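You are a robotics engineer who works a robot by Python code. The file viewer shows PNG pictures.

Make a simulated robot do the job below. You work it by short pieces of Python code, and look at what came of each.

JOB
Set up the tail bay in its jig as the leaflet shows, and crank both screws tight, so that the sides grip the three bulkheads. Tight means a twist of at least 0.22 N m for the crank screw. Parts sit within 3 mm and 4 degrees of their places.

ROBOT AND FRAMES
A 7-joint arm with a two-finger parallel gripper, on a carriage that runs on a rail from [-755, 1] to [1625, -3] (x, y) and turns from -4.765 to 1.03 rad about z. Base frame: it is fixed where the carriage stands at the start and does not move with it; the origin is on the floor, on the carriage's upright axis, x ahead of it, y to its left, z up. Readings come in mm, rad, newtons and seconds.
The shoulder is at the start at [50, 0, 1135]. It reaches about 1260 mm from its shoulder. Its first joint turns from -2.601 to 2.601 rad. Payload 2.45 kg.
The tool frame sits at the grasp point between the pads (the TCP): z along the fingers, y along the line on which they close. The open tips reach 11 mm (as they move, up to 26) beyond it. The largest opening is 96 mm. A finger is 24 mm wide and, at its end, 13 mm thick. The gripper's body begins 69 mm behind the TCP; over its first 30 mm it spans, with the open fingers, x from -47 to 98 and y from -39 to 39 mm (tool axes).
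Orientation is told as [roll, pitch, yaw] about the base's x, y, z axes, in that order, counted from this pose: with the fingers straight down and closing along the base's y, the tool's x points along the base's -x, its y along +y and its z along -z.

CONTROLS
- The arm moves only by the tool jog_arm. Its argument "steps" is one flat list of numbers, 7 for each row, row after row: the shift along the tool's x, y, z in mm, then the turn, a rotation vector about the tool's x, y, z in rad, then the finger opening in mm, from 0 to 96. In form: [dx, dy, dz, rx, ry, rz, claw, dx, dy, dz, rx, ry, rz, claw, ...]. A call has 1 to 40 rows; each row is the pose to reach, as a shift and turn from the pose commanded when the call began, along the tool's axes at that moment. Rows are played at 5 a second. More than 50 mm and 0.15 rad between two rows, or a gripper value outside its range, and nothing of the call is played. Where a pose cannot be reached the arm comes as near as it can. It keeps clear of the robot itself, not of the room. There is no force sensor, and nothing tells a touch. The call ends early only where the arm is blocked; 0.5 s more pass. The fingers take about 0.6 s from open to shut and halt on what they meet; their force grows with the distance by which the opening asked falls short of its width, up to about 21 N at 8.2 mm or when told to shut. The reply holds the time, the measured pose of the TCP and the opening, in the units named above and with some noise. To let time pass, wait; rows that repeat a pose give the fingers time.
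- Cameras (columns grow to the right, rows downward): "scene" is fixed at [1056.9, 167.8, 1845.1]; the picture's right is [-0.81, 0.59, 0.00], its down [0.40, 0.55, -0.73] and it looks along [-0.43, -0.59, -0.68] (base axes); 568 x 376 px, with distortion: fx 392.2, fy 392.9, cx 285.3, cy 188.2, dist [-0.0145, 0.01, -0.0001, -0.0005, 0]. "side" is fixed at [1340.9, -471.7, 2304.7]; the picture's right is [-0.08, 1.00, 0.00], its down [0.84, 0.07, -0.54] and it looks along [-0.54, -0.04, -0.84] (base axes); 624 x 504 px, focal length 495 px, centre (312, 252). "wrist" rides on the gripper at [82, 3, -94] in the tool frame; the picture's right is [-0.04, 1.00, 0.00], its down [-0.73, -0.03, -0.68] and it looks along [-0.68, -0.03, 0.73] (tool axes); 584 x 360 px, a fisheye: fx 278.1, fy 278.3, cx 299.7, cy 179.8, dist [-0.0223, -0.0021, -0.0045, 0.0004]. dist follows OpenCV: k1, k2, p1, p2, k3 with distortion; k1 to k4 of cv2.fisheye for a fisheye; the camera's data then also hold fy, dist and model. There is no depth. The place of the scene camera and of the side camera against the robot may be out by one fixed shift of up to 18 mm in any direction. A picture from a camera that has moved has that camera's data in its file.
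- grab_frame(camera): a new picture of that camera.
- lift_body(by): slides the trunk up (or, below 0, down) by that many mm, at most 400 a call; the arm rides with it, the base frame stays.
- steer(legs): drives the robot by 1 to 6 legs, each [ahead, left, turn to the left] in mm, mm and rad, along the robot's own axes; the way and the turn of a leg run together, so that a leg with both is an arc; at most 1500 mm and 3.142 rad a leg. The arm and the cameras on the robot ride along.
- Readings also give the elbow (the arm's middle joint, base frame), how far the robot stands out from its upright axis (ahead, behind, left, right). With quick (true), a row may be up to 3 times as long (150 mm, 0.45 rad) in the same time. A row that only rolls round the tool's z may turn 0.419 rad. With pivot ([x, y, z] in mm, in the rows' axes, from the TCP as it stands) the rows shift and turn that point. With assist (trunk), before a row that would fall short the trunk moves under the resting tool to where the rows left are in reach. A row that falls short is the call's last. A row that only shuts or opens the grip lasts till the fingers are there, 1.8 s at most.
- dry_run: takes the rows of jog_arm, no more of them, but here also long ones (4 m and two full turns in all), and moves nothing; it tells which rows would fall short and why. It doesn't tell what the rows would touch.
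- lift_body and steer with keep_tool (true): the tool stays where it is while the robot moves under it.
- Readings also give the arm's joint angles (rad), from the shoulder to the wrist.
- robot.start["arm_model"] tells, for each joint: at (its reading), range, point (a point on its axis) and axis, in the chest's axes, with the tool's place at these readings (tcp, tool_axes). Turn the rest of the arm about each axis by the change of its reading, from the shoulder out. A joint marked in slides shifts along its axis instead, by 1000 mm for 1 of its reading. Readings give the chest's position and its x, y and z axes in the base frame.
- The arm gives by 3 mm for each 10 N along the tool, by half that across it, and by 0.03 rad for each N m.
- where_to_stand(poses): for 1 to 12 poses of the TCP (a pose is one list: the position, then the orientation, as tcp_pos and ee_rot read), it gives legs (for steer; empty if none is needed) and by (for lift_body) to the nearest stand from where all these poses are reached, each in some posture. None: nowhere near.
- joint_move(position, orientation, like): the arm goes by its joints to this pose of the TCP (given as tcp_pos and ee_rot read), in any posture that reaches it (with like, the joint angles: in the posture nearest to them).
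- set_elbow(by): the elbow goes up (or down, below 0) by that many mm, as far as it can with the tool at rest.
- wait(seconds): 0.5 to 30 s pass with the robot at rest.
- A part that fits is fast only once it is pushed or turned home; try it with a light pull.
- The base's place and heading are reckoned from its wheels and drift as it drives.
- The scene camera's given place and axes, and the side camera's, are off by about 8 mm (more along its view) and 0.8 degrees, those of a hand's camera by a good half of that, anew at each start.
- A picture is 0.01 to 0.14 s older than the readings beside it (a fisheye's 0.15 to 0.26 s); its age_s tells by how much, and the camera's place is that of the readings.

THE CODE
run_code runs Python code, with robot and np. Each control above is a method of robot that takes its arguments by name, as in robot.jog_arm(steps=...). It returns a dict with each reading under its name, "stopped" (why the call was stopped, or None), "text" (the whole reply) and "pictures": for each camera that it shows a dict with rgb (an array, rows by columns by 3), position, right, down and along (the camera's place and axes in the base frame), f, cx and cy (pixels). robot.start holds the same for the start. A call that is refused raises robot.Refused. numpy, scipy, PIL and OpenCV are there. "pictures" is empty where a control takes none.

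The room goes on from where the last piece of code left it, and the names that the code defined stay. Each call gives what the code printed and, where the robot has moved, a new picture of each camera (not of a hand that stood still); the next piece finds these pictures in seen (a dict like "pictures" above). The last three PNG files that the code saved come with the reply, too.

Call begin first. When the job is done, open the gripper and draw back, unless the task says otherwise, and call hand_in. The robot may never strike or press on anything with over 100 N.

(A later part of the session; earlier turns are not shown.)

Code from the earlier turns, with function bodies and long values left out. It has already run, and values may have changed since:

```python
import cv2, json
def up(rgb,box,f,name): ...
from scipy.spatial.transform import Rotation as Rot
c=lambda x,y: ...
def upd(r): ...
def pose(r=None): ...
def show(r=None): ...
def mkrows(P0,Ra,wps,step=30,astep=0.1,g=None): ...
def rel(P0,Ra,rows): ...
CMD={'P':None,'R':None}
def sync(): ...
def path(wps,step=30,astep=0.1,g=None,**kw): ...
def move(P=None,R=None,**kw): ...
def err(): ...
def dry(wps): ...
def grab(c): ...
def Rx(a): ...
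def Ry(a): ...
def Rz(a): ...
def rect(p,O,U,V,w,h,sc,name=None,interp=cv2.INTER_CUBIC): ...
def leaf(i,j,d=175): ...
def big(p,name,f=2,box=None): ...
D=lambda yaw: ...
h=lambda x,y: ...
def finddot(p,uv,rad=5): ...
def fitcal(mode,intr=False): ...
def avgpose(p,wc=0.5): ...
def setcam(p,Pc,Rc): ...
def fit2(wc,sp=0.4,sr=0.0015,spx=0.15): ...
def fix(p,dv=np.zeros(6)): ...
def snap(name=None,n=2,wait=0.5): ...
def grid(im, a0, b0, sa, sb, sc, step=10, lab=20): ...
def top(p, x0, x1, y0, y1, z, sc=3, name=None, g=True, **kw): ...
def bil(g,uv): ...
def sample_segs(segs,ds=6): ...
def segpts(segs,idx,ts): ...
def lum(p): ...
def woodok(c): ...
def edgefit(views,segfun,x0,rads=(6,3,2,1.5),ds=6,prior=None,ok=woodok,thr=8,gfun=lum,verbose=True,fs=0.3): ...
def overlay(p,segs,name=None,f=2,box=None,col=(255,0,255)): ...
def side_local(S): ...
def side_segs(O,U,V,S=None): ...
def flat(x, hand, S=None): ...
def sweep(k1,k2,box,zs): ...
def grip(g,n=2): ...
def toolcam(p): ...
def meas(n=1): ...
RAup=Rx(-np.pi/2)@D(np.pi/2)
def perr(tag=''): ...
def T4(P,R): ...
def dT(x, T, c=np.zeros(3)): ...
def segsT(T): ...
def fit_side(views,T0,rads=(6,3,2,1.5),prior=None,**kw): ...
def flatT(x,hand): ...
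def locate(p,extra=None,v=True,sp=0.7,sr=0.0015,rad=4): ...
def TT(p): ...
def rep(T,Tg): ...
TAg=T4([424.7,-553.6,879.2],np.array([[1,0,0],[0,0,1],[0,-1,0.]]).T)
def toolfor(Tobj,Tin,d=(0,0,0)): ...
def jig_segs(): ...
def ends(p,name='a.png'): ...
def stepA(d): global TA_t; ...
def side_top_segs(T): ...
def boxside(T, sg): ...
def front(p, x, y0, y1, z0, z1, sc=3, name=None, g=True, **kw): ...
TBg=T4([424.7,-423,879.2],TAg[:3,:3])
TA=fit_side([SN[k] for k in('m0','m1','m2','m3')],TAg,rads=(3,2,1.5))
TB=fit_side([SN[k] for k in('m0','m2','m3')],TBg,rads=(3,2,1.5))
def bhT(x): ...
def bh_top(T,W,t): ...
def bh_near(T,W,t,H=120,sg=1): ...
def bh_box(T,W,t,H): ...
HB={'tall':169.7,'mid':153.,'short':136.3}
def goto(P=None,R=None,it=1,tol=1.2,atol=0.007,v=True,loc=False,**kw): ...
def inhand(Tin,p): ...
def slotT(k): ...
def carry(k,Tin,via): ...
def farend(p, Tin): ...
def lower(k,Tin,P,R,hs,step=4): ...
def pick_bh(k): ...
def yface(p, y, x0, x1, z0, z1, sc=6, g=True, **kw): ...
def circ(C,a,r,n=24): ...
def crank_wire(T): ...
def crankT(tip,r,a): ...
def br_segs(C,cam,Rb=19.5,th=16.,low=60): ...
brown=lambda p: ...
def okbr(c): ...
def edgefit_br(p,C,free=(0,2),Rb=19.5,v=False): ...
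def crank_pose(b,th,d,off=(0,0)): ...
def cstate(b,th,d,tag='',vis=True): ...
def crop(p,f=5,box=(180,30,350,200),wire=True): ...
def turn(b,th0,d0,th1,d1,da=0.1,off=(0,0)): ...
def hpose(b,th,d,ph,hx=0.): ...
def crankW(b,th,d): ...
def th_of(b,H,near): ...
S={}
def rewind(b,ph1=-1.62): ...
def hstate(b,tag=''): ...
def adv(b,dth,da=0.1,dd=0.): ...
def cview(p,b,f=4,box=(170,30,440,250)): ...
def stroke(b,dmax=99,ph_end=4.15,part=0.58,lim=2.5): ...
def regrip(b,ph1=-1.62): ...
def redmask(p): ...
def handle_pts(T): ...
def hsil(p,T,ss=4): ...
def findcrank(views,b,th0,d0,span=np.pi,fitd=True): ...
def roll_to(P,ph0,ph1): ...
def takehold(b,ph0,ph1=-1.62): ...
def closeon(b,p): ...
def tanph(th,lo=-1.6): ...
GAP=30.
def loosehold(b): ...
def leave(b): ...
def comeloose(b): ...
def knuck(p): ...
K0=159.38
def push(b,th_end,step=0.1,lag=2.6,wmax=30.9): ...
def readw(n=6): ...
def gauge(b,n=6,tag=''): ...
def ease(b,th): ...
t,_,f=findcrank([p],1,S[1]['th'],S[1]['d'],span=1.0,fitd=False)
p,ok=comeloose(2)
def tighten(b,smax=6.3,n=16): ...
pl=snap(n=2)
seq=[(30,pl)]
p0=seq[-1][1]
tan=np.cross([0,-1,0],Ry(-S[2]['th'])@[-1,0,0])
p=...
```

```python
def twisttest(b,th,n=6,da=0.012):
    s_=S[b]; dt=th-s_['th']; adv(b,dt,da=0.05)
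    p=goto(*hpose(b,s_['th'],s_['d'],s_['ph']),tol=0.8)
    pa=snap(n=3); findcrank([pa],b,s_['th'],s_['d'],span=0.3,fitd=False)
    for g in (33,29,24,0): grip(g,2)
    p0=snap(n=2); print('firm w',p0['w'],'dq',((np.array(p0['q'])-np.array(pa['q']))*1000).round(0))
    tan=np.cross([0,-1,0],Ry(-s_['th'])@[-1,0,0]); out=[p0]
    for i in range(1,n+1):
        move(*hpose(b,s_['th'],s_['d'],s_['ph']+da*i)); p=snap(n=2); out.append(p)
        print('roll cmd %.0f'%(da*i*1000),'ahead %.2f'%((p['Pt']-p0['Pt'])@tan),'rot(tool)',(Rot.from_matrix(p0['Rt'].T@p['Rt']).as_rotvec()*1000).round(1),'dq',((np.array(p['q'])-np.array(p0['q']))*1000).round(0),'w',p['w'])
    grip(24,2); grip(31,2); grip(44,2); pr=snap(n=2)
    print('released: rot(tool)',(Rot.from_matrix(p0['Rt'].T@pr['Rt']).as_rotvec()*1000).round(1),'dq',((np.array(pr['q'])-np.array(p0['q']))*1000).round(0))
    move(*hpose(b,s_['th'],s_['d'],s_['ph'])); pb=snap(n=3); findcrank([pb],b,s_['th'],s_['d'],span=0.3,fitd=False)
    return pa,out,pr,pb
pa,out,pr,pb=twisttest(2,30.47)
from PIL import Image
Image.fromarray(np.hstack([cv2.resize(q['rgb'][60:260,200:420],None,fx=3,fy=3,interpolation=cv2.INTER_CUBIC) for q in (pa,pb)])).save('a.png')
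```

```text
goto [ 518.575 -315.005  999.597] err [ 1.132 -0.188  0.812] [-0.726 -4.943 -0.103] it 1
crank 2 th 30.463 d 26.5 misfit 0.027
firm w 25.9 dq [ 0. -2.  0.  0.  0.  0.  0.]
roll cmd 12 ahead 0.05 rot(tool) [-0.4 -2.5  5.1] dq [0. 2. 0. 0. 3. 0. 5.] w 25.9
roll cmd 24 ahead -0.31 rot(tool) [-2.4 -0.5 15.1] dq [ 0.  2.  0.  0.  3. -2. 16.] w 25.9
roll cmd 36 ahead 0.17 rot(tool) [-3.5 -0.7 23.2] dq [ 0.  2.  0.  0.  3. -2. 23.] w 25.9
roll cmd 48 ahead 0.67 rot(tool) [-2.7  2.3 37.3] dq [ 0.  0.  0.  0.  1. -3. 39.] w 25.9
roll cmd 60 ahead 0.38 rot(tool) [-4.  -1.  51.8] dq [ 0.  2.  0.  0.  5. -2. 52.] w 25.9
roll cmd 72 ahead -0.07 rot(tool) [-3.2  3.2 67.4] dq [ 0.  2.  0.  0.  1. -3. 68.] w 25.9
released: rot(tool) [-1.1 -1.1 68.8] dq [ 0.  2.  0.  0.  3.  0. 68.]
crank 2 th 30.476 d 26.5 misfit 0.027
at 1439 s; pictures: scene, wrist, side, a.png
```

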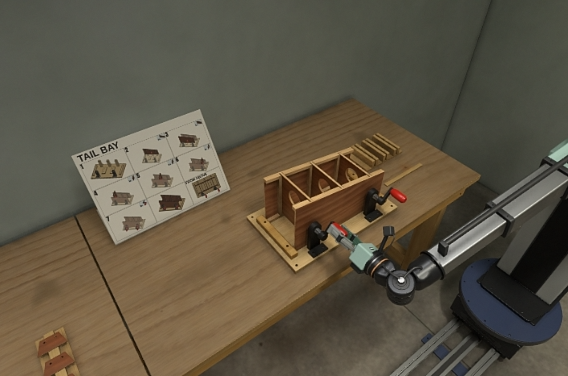

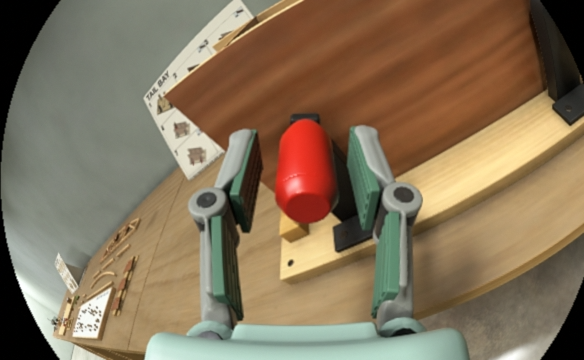

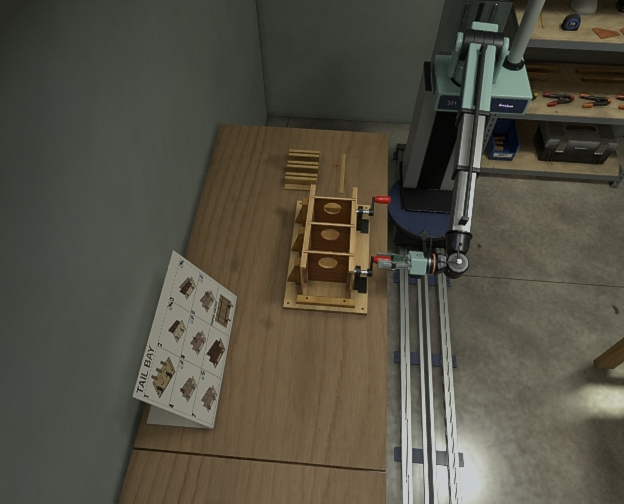

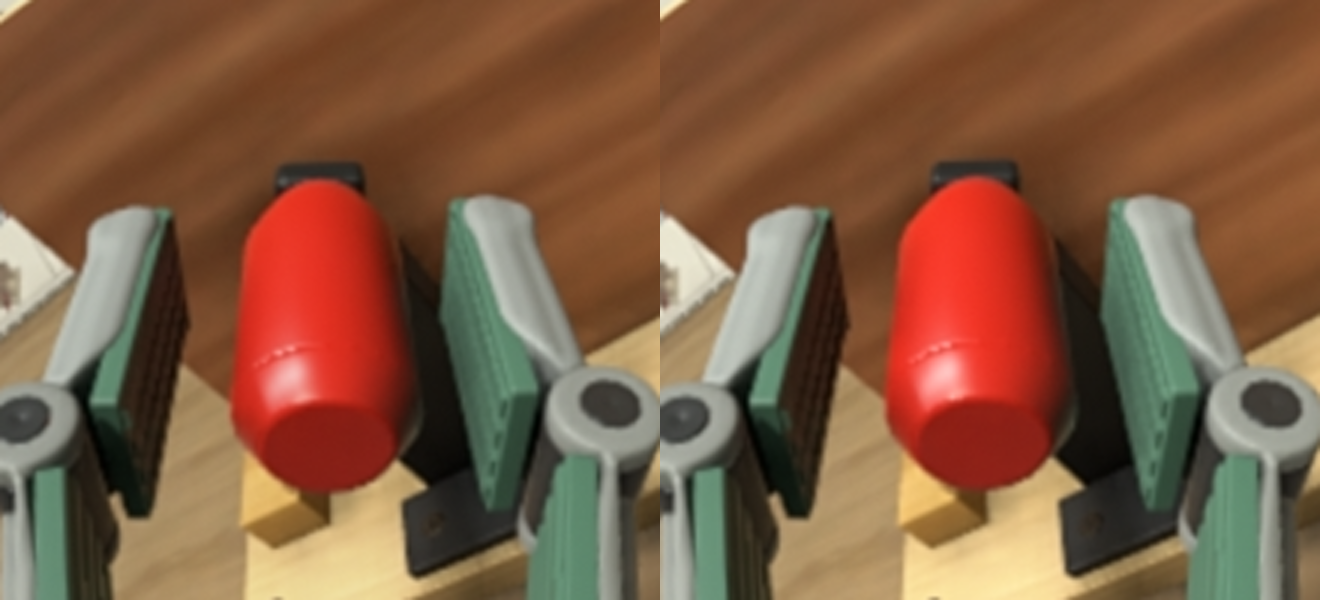

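```python
grip(GAP,3); p=tighten(2,smax=7.0)
ease(2,30.48); leave(2)
p=snap(); t,_,f=findcrank([p],2,S[2]['th'],S[2]['d'],span=1.0,fitd=False); S[2]['th']=t
p,ok=comeloose(1)
print(S[1],ok)
if ok: p=tighten(1,smax=7.0)
up(p['rgb'],(170,10,440,250),4,'a.png')
```

```text
crank 2 th 30.476 d 26.5 misfit 0.028
unloaded cmd th 30.470 handle 30.476 | lag [-0.2] mean -0.21 | w [29.6] mean 29.60 | spread [ -0.31 304.5 ] | rot [-0.8 -2.4 -2.2]
crank 2 th 30.486 d 26.5 misfit 0.034
 cmd th 30.500 handle 30.486 | lag [0.3] mean 0.28 | w [29.6] mean 29.60 | spread [ -0.35 304.51] | rot [ 3.8  2.9 -1.2]
crank 2 th 30.446 d 26.5 misfit 0.040
 cmd th 30.530 handle 30.446 | lag [1.] mean 0.97 | w [29.6] mean 29.60 | spread [ -0.35 304.52] | rot [ 2.3  0.8 -0.7]
crank 2 th 30.458 d 26.6 misfit 0.031
 cmd th 30.560 handle 30.458 | lag [1.1] mean 1.11 | w [30.2] mean 30.20 | spread [  1.75 304.48] | rot [-2.1  0.5  0.5]
crank 2 th 30.454 d 26.6 misfit 0.045
 cmd th 30.590 handle 30.454 | lag [2.2] mean 2.24 | w [30.6] mean 30.60 | spread [  2.82 304.42] | rot [-1.   1.5  6.9]
crank 2 th 30.466 d 26.6 misfit 0.033
 cmd th 30.620 handle 30.466 | lag [2.8] mean 2.84 | w [31.3] mean 31.30 | spread [  3.77 304.43] | rot [-4.4  1.2  3.1]
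crank 2 th 30.462 d 26.6 misfit 0.040
 cmd th 30.640 handle 30.462 | lag [3.4] mean 3.43 | w [31.7] mean 31.70 | spread [  4.85 304.43] | rot [-4.8 -0.7  7.7]
crank 2 th 30.473 d 26.6 misfit 0.035
 cmd th 30.660 handle 30.473 | lag [3.9] mean 3.94 | w [31.8] mean 31.80 | spread [  5.84 304.46] | rot [-2.6  2.5  5.4]
crank 2 th 30.452 d 26.6 misfit 0.037
 cmd th 30.680 handle 30.452 | lag [5.4] mean 5.44 | w [32.6] mean 32.60 | spread [  6.38 304.45] | rot [-3.8  0.7  8.2]
crank 2 th 30.456 d 26.7 misfit 0.043
 cmd th 30.700 handle 30.456 | lag [5.7] mean 5.69 | w [32.6] mean 32.60 | spread [  7.33 304.39] | rot [-0.6  2.6 12. ]
crank 2 th 30.468 d 26.5 misfit 0.044
goto [ 271.361 -252.     993.113] err [ 0.293  0.203 -0.941] [5.421 2.494 0.949] it 1
crank 1 th 30.676 d 26.6 misfit 0.067
goto [ 271.556 -315.12   993.328] err [ 0.125 -0.19   0.655] [ 4.484 -3.849  1.902] it 0
crank 1 th 30.670 d 26.6 misfit 0.071
loose th 30.68 d 26.6 ph 0.83 | ahead(tan) -0.8 out(rad) 0.4 back(y) 0.2 rot [-3.  1.  2.] w 29.7 J7 -0.38
{'th': np.float64(30.67636718749999), 'd': np.float64(26.620486138007923), 'ph': np.float64(0.8312369783969586)} True
crank 1 th 30.663 d 26.6 misfit 0.078
unloaded cmd th 30.676 handle 30.663 | lag [0.8] mean 0.76 | w [29.7] mean 29.70 | spread [ -0.66 304.47] | rot [-3.5  1.1  2.3]
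crank 1 th 30.677 d 26.6 misfit 0.072
 cmd th 30.706 handle 30.677 | lag [0.4] mean 0.41 | w [29.7] mean 29.70 | spread [ -0.65 304.47] | rot [0.2 2.9 1.4]
crank 1 th 30.666 d 26.7 misfit 0.076
 cmd th 30.736 handle 30.666 | lag [1.2] mean 1.24 | w [29.7] mean 29.70 | spread [ -0.68 304.49] | rot [-0.4  1.9  1.7]
crank 1 th 30.685 d 26.7 misfit 0.090
 cmd th 30.766 handle 30.685 | lag [1.1] mean 1.13 | w [30.1] mean 30.10 | spread [  0.91 304.4 ] | rot [-2.2 -0.   3.2]
crank 1 th 30.681 d 26.7 misfit 0.083
 cmd th 30.796 handle 30.681 | lag [1.9] mean 1.90 | w [31.1] mean 31.10 | spread [  3.41 304.46] | rot [-6.7 -1.9  2.1]
crank 1 th 30.664 d 26.7 misfit 0.084
 cmd th 30.816 handle 30.664 | lag [3.3] mean 3.30 | w [31.3] mean 31.30 | spread [  4.25 304.45] | rot [-3.9  1.   8.3]
crank 1 th 30.687 d 26.7 misfit 0.105
 cmd th 30.836 handle 30.687 | lag [2.8] mean 2.84 | w [31.8] mean 31.80 | spread [  5.29 304.46] | rot [-1.6  1.   5.3]
crank 1 th 30.664 d 26.7 misfit 0.078
 cmd th 30.856 handle 30.664 | lag [4.7] mean 4.68 | w [31.8] mean 31.80 | spread [  5.71 304.5 ] | rot [-2.8  2.9  5.4]
crank 1 th 30.675 d 26.7 misfit 0.093
 cmd th 30.876 handle 30.675 | lag [4.2] mean 4.16 | w [33.2] mean 33.20 | spread [  8.73 304.53] | rot [-10.6   2.2  10.3]
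at 1478 s; pictures: scene, wrist, side, a.png
```

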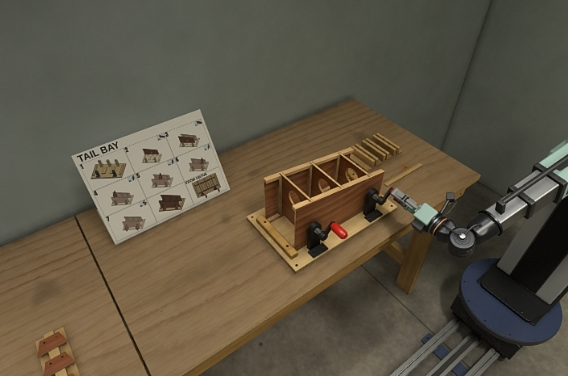

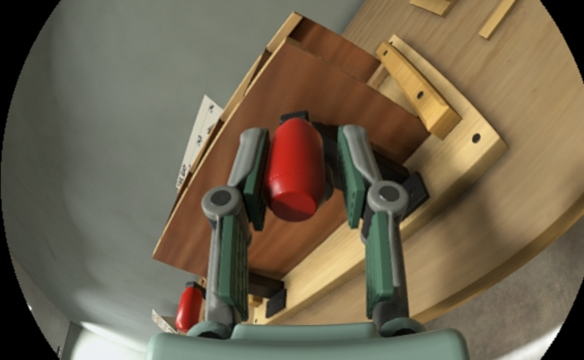

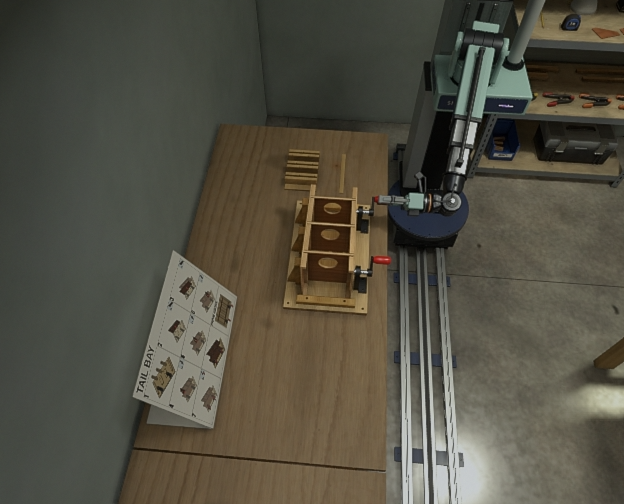

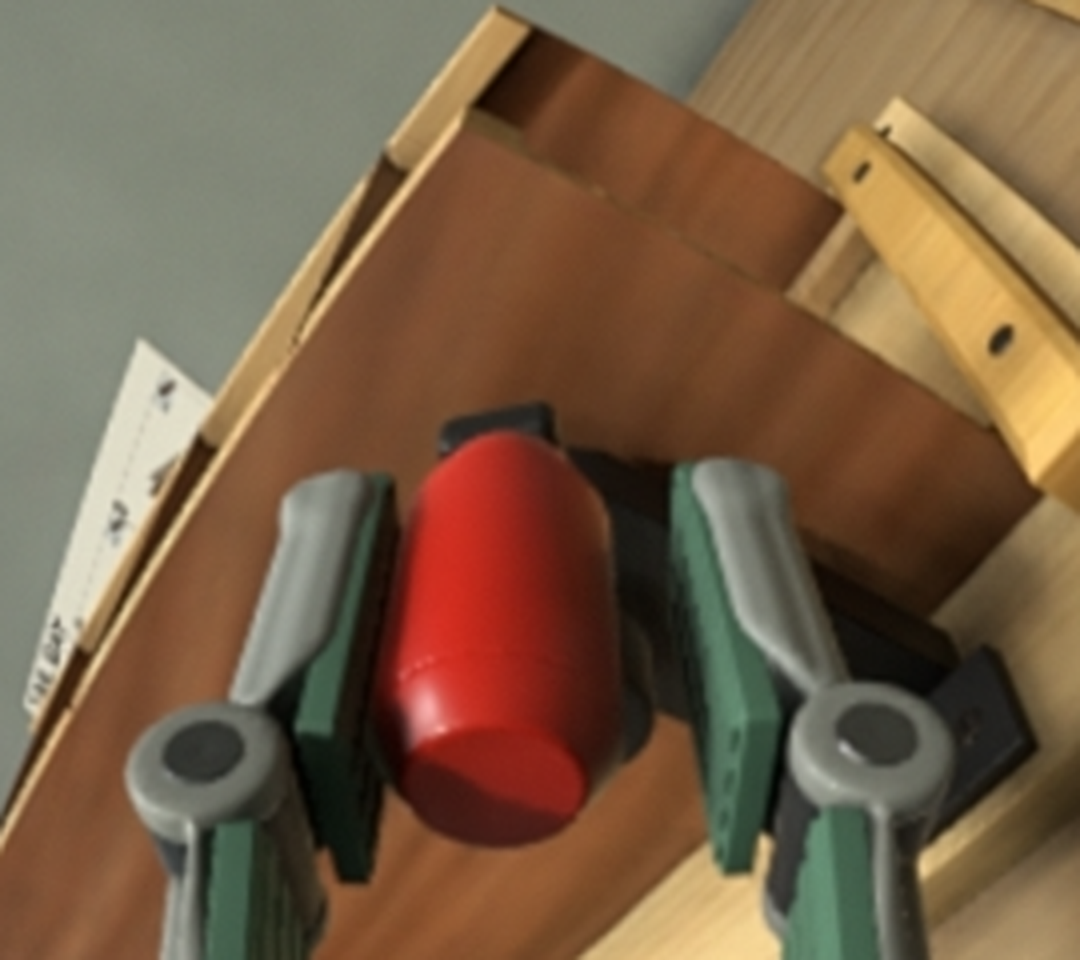

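```python
ease(1,30.69); leave(1)
p=snap(); findcrank([p],1,S[1]['th'],S[1]['d'],span=1.0,fitd=False)
print(CMD, p['q']); print(TA,TB,TAg,TBg,HB)
```

```text
crank 1 th 30.663 d 26.6 misfit 0.063
{'P': array([ 271.145, -240.   ,  992.872]), 'R': array([[-0., -1.,  0.],
       [-0.,  0., -1.],
       [ 1., -0., -0.]])} [0.044, 1.211, 0.073, 0.073, -1.587, -1.538, -1.21]
[[   1.       0.001   -0.     424.875]
 [  -0.       0.001   -1.    -553.698]
 [  -0.001    1.       0.001  879.894]
 [   0.       0.       0.       1.   ]] [[   1.       0.       0.002  424.762]
 [   0.002   -0.      -1.    -420.793]
 [  -0.       1.      -0.     879.354]
 [   0.       0.       0.       1.   ]] [[   1.     0.     0.   424.7]
 [   0.     0.    -1.  -553.6]
 [   0.     1.     0.   879.2]
 [   0.     0.     0.     1. ]] [[   1.     0.     0.   424.7]
 [   0.     0.    -1.  -423. ]
 [   0.     1.     0.   879.2]
 [   0.     0.     0.     1. ]] {'tall': 169.7, 'mid': 153.0, 'short': 136.3}
at 1485 s; pictures: scene, wrist, side
```

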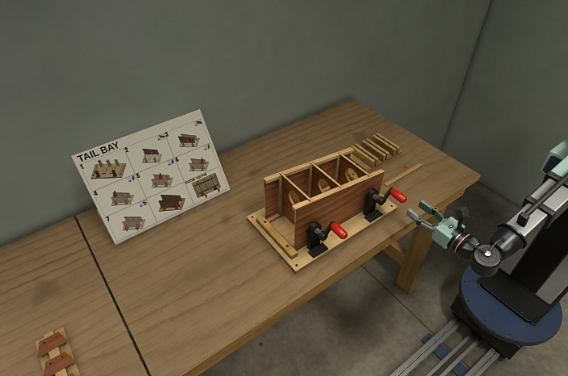

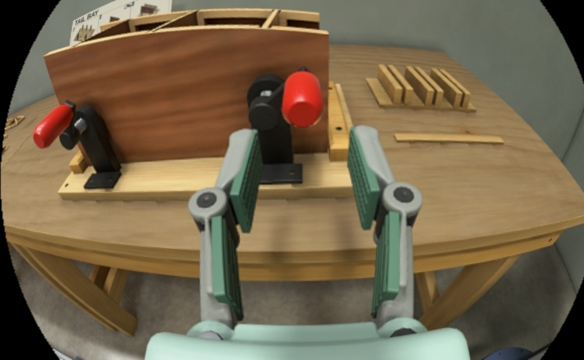

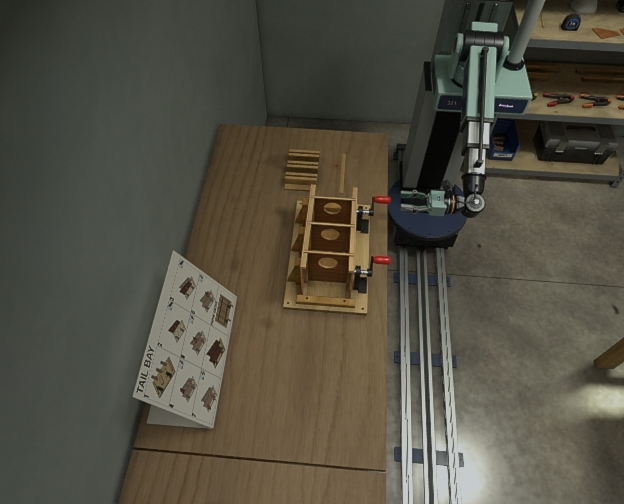

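```python
Rt_=lambda a: Rx(a)@RAup
print(Rt_(0.6)[:,2])
wps=[([330,-215,1000],RAup),([400,-215,1150],RAup),([424,-230,1160],Rt_(0.6)),([424,-440,1150],Rt_(0.6))]
dry(wps)
```

```text
[ 0.    -0.825 -0.565]
every row is in reach
at 1485 s; pictures: scene, wrist, side
```

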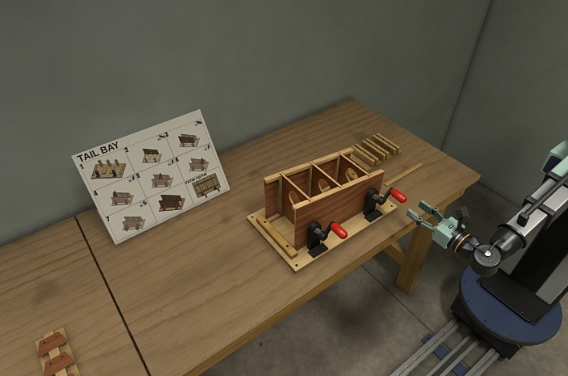

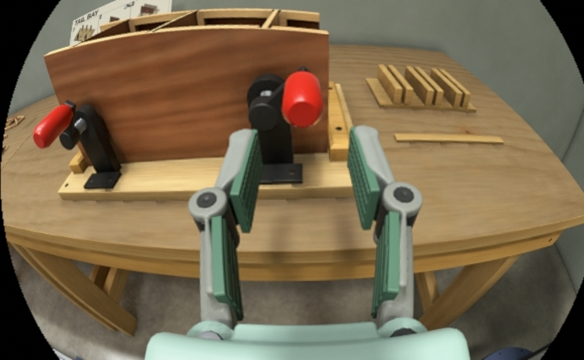

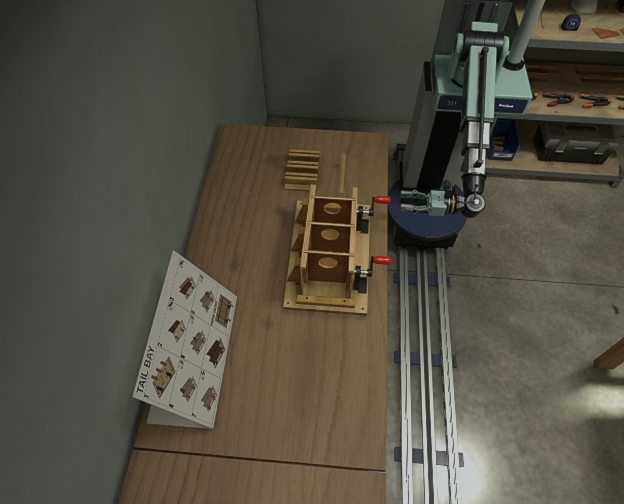

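```python
path(wps[:3],step=25); grip(90,3)
V=[]
for x,y,z in [(424,-400,1150),(545,-440,1140),(545,-500,1130),(424,-480,1120),(305,-480,1115),(305,-420,1115)]:
    move([x,y,z],Rt_(0.6),step=22); p=locate(snap(n=3,wait=0.8)); V.append(p)
Image.fromarray(np.vstack([np.hstack([V[i]['rgb'] for i in r]) for r in ((0,1),(2,3),(4,5))])).save('a.png')
TA2=fit_side(V,TAg,rads=(4,2,1.5)); rep(TA2,TAg)
TBf=TBg.copy(); TBf[1,3]=-423.0
```

```text
dots ['b1f', 'b2f', 'r1f'] corr [-0.865 -1.333  0.238] [-1.42   0.8   -0.801] res 0.07
dots ['b2f', 'b2n', 'r2f', 'cNR', 'cNL', 'cFL'] corr [ 0.001 -0.719  0.162] [0.011 1.327 1.155] res 0.67
dots ['b2f', 'r2f', 'r2n'] corr [ 0.203 -0.774  0.068] [-0.694 -0.264 -0.22 ] res 0.05
dots ['b1f', 'b2f', 'b2n', 'cNR', 'cNL'] corr [ 0.176 -0.914 -0.57 ] [-1.152 -0.37  -0.949] res 0.56
dots ['b1f', 'b1n', 'r1f', 'cNR'] corr [ 0.673 -1.303 -0.437] [-1.546 -0.726  0.807] res 0.1
dots ['b1f', 'b1n', 'r1f', 'cNR', 'cFR'] corr [ 0.412 -1.157 -0.458] [-0.631 -1.042  0.389] res 0.16
fit [ 0.398 -0.732  1.102 -0.017 -0.003 -0.002] n [201, 172, 116, 152, 161, 180] med 0.31
  off [ 0.616 -2.145  1.114] rot [-16.633  -2.58   -1.756]
at 1505 s; pictures: scene, wrist, side, a.png
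```

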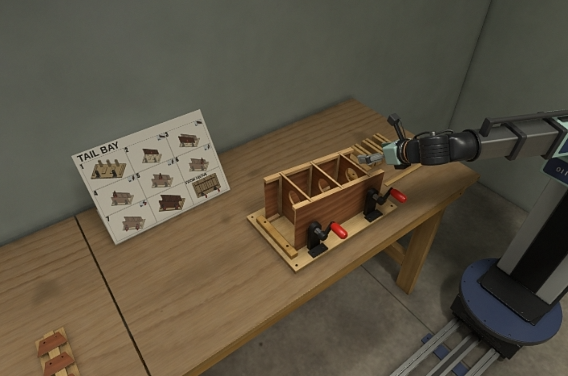

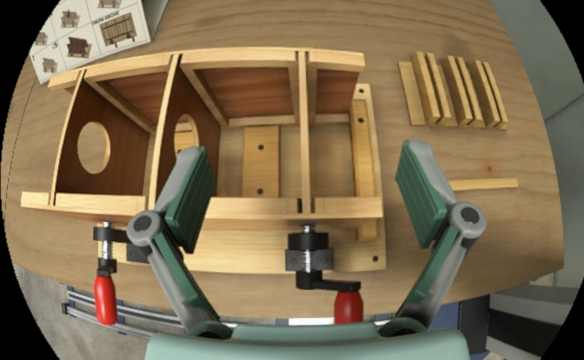

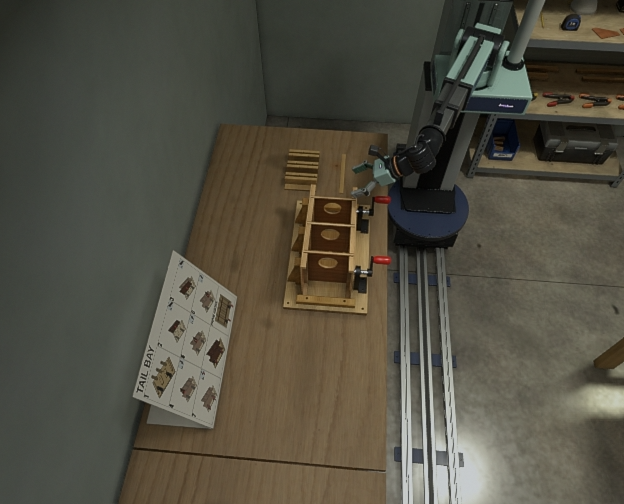

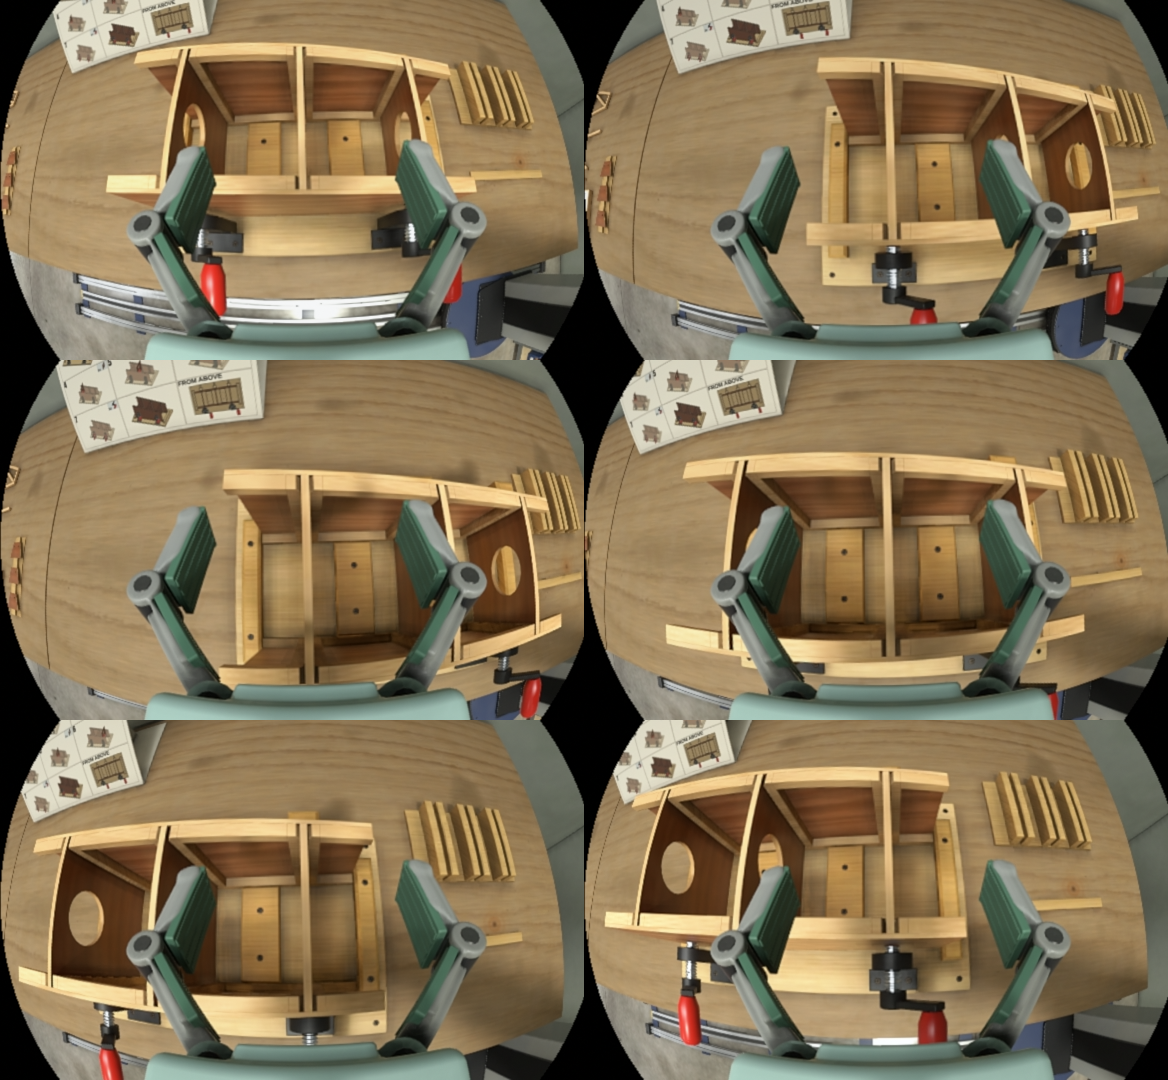

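```python
TAf=TAg.copy(); TAf[1,3]=-554.3
TBf=TBg.copy(); TBf[1,3]=-428.3
segs=boxside(TAf,-1)+boxside(TBf,1)
for k in HB:
    T=slotT(k); T[1,3]=-491.3; segs+=bh_box(T,150,6,HB[k])[0::4]
A=overlay(V[0],segs,None,3,(90,30,500,320)); B=overlay(V[3],segs,None,3,(70,70,510,330))
W_=max(A.shape[1],B.shape[1]); pad=lambda a:np.pad(a,((0,0),(0,W_-a.shape[1]),(0,0)))
Image.fromarray(np.vstack([pad(A),pad(B)])).save('a.png')
z=lambda p,b,f=6:cv2.resize(p['rgb'][b[1]:b[3],b[0]:b[2]],None,fx=f,fy=f,interpolation=cv2.INTER_CUBIC)
Image.fromarray(np.hstack([z(V[1],(270,50,345,310),4),z(V[0],(262,35,337,295),4),z(V[5],(265,40,340,300),4)])).save('b.png')
```

```text
at 1505 s; pictures: a.png, b.png
```

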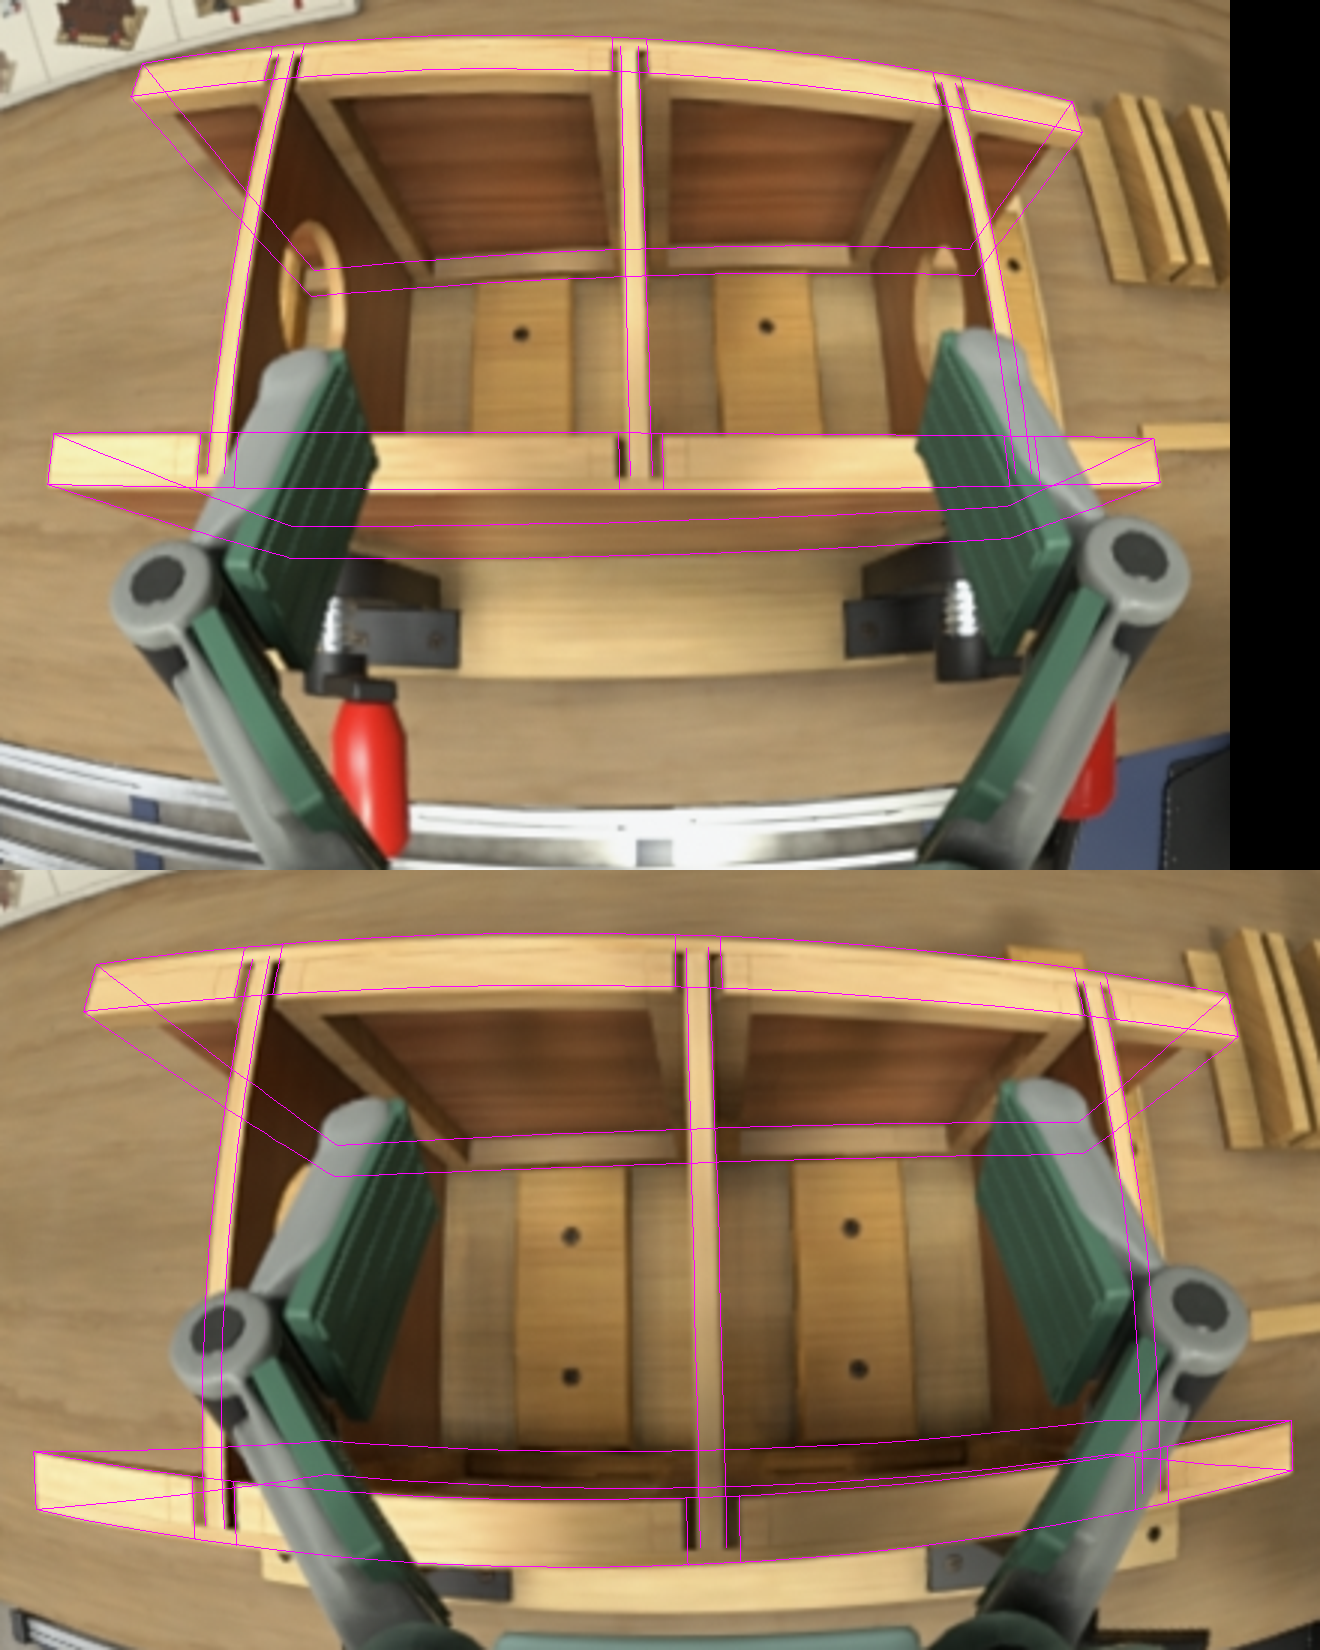

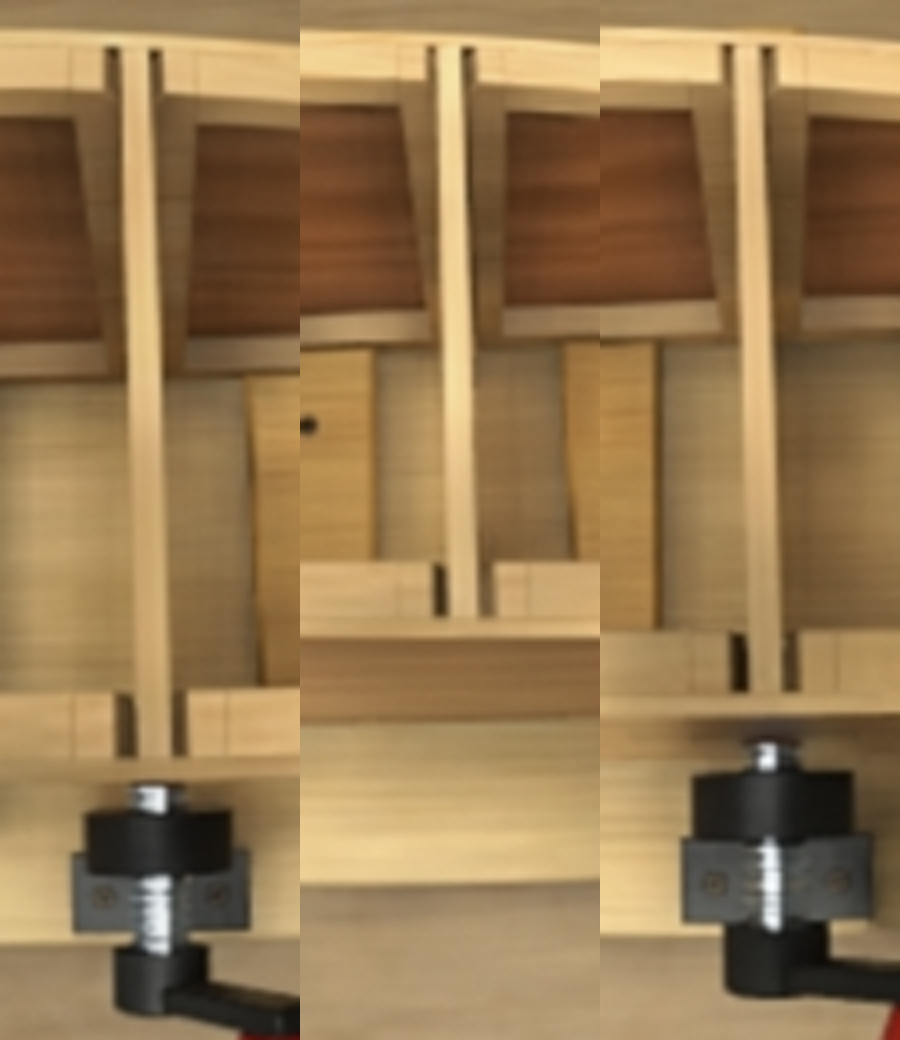

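```python
path([([330,-400,1180],Rt_(0.6)),([380,-170,1200],Rt_(0.3))],step=22); grip(96,3)
r=robot.wait(seconds=3)
p=snap(n=3)
for b in (1,2): findcrank([p],b,S[b]['th'],S[b]['d'],span=1.0,fitd=False)
print(r['text'][:400])
s0=robot.start['pictures']['scene']['rgb']; s1=grab('scene')['rgb']
Image.fromarray(cv2.resize(np.vstack([s0,s1]),None,fx=2,fy=2,interpolation=cv2.INTER_CUBIC)).save('a.png')
up(s1,(250,130,430,280),6,'b.png')
```

```text
crank 1 th 30.670 d 26.6 misfit 0.061
crank 2 th 30.497 d 26.5 misfit 0.177
t: 1512.2
tcp_pos: [379.3, -170.4, 1201.8]
ee_rot: [-0.002, 1.267, 1.569]
gripper_width: 96.2
joint angles: [-0.051, 1.66, 0.11, 0.11, -1.274, -1.648, -1.641]
elbow: [278.7, 30.2, 1258.6]
trunk travel left (down, up): [-711.0, -1.0]
robot x, y, heading: [-344.6, -1.9, 0.006]
stands out: [2182.0, 619.0, 246.0, 219.0]
chest position: [-346.3, 0.2, 1205.4]
chest axes: [[1.0, 0.0044, 0.0], [-0.0044, 1
at 1513 s; pictures: scene, wrist, side, a.png, b.png
```

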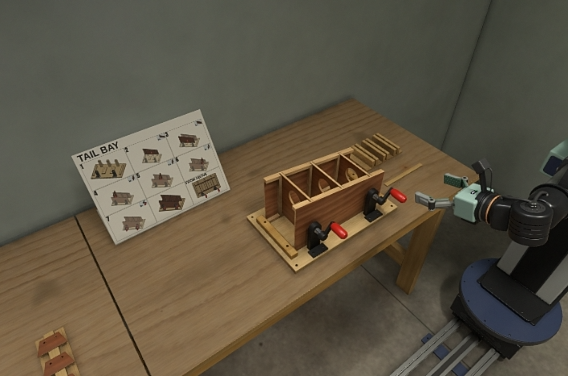

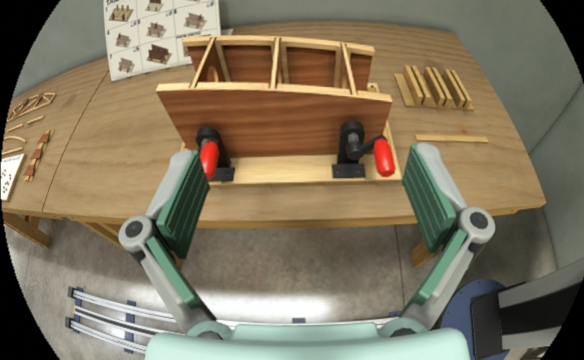

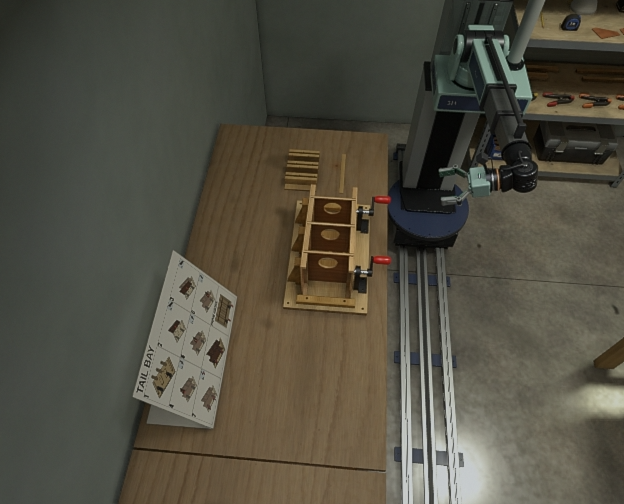

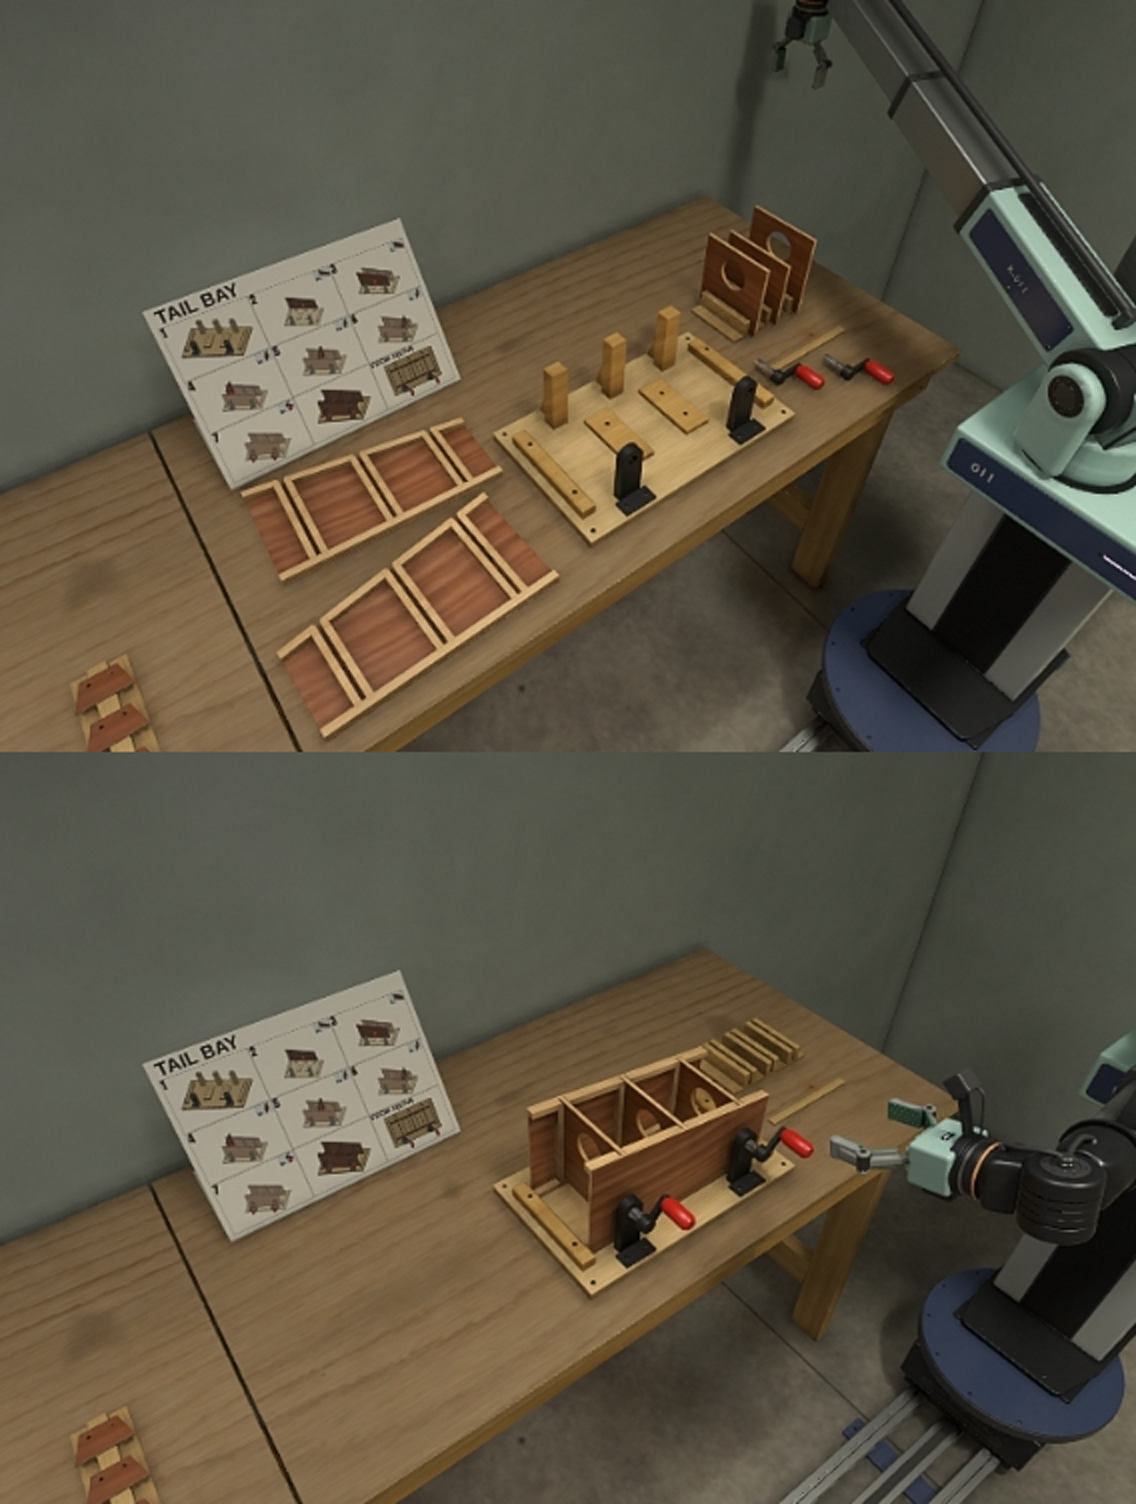

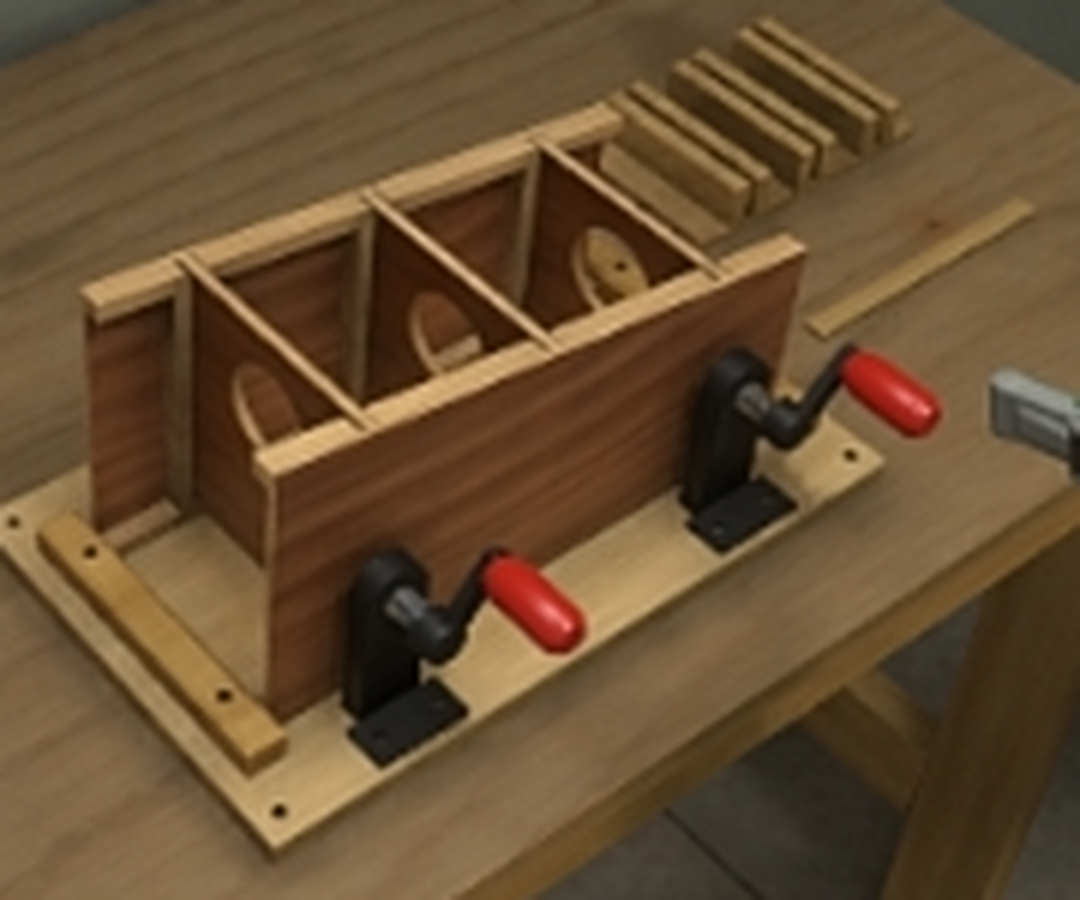

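Request:
hand_in()

```text
Handed in.
```

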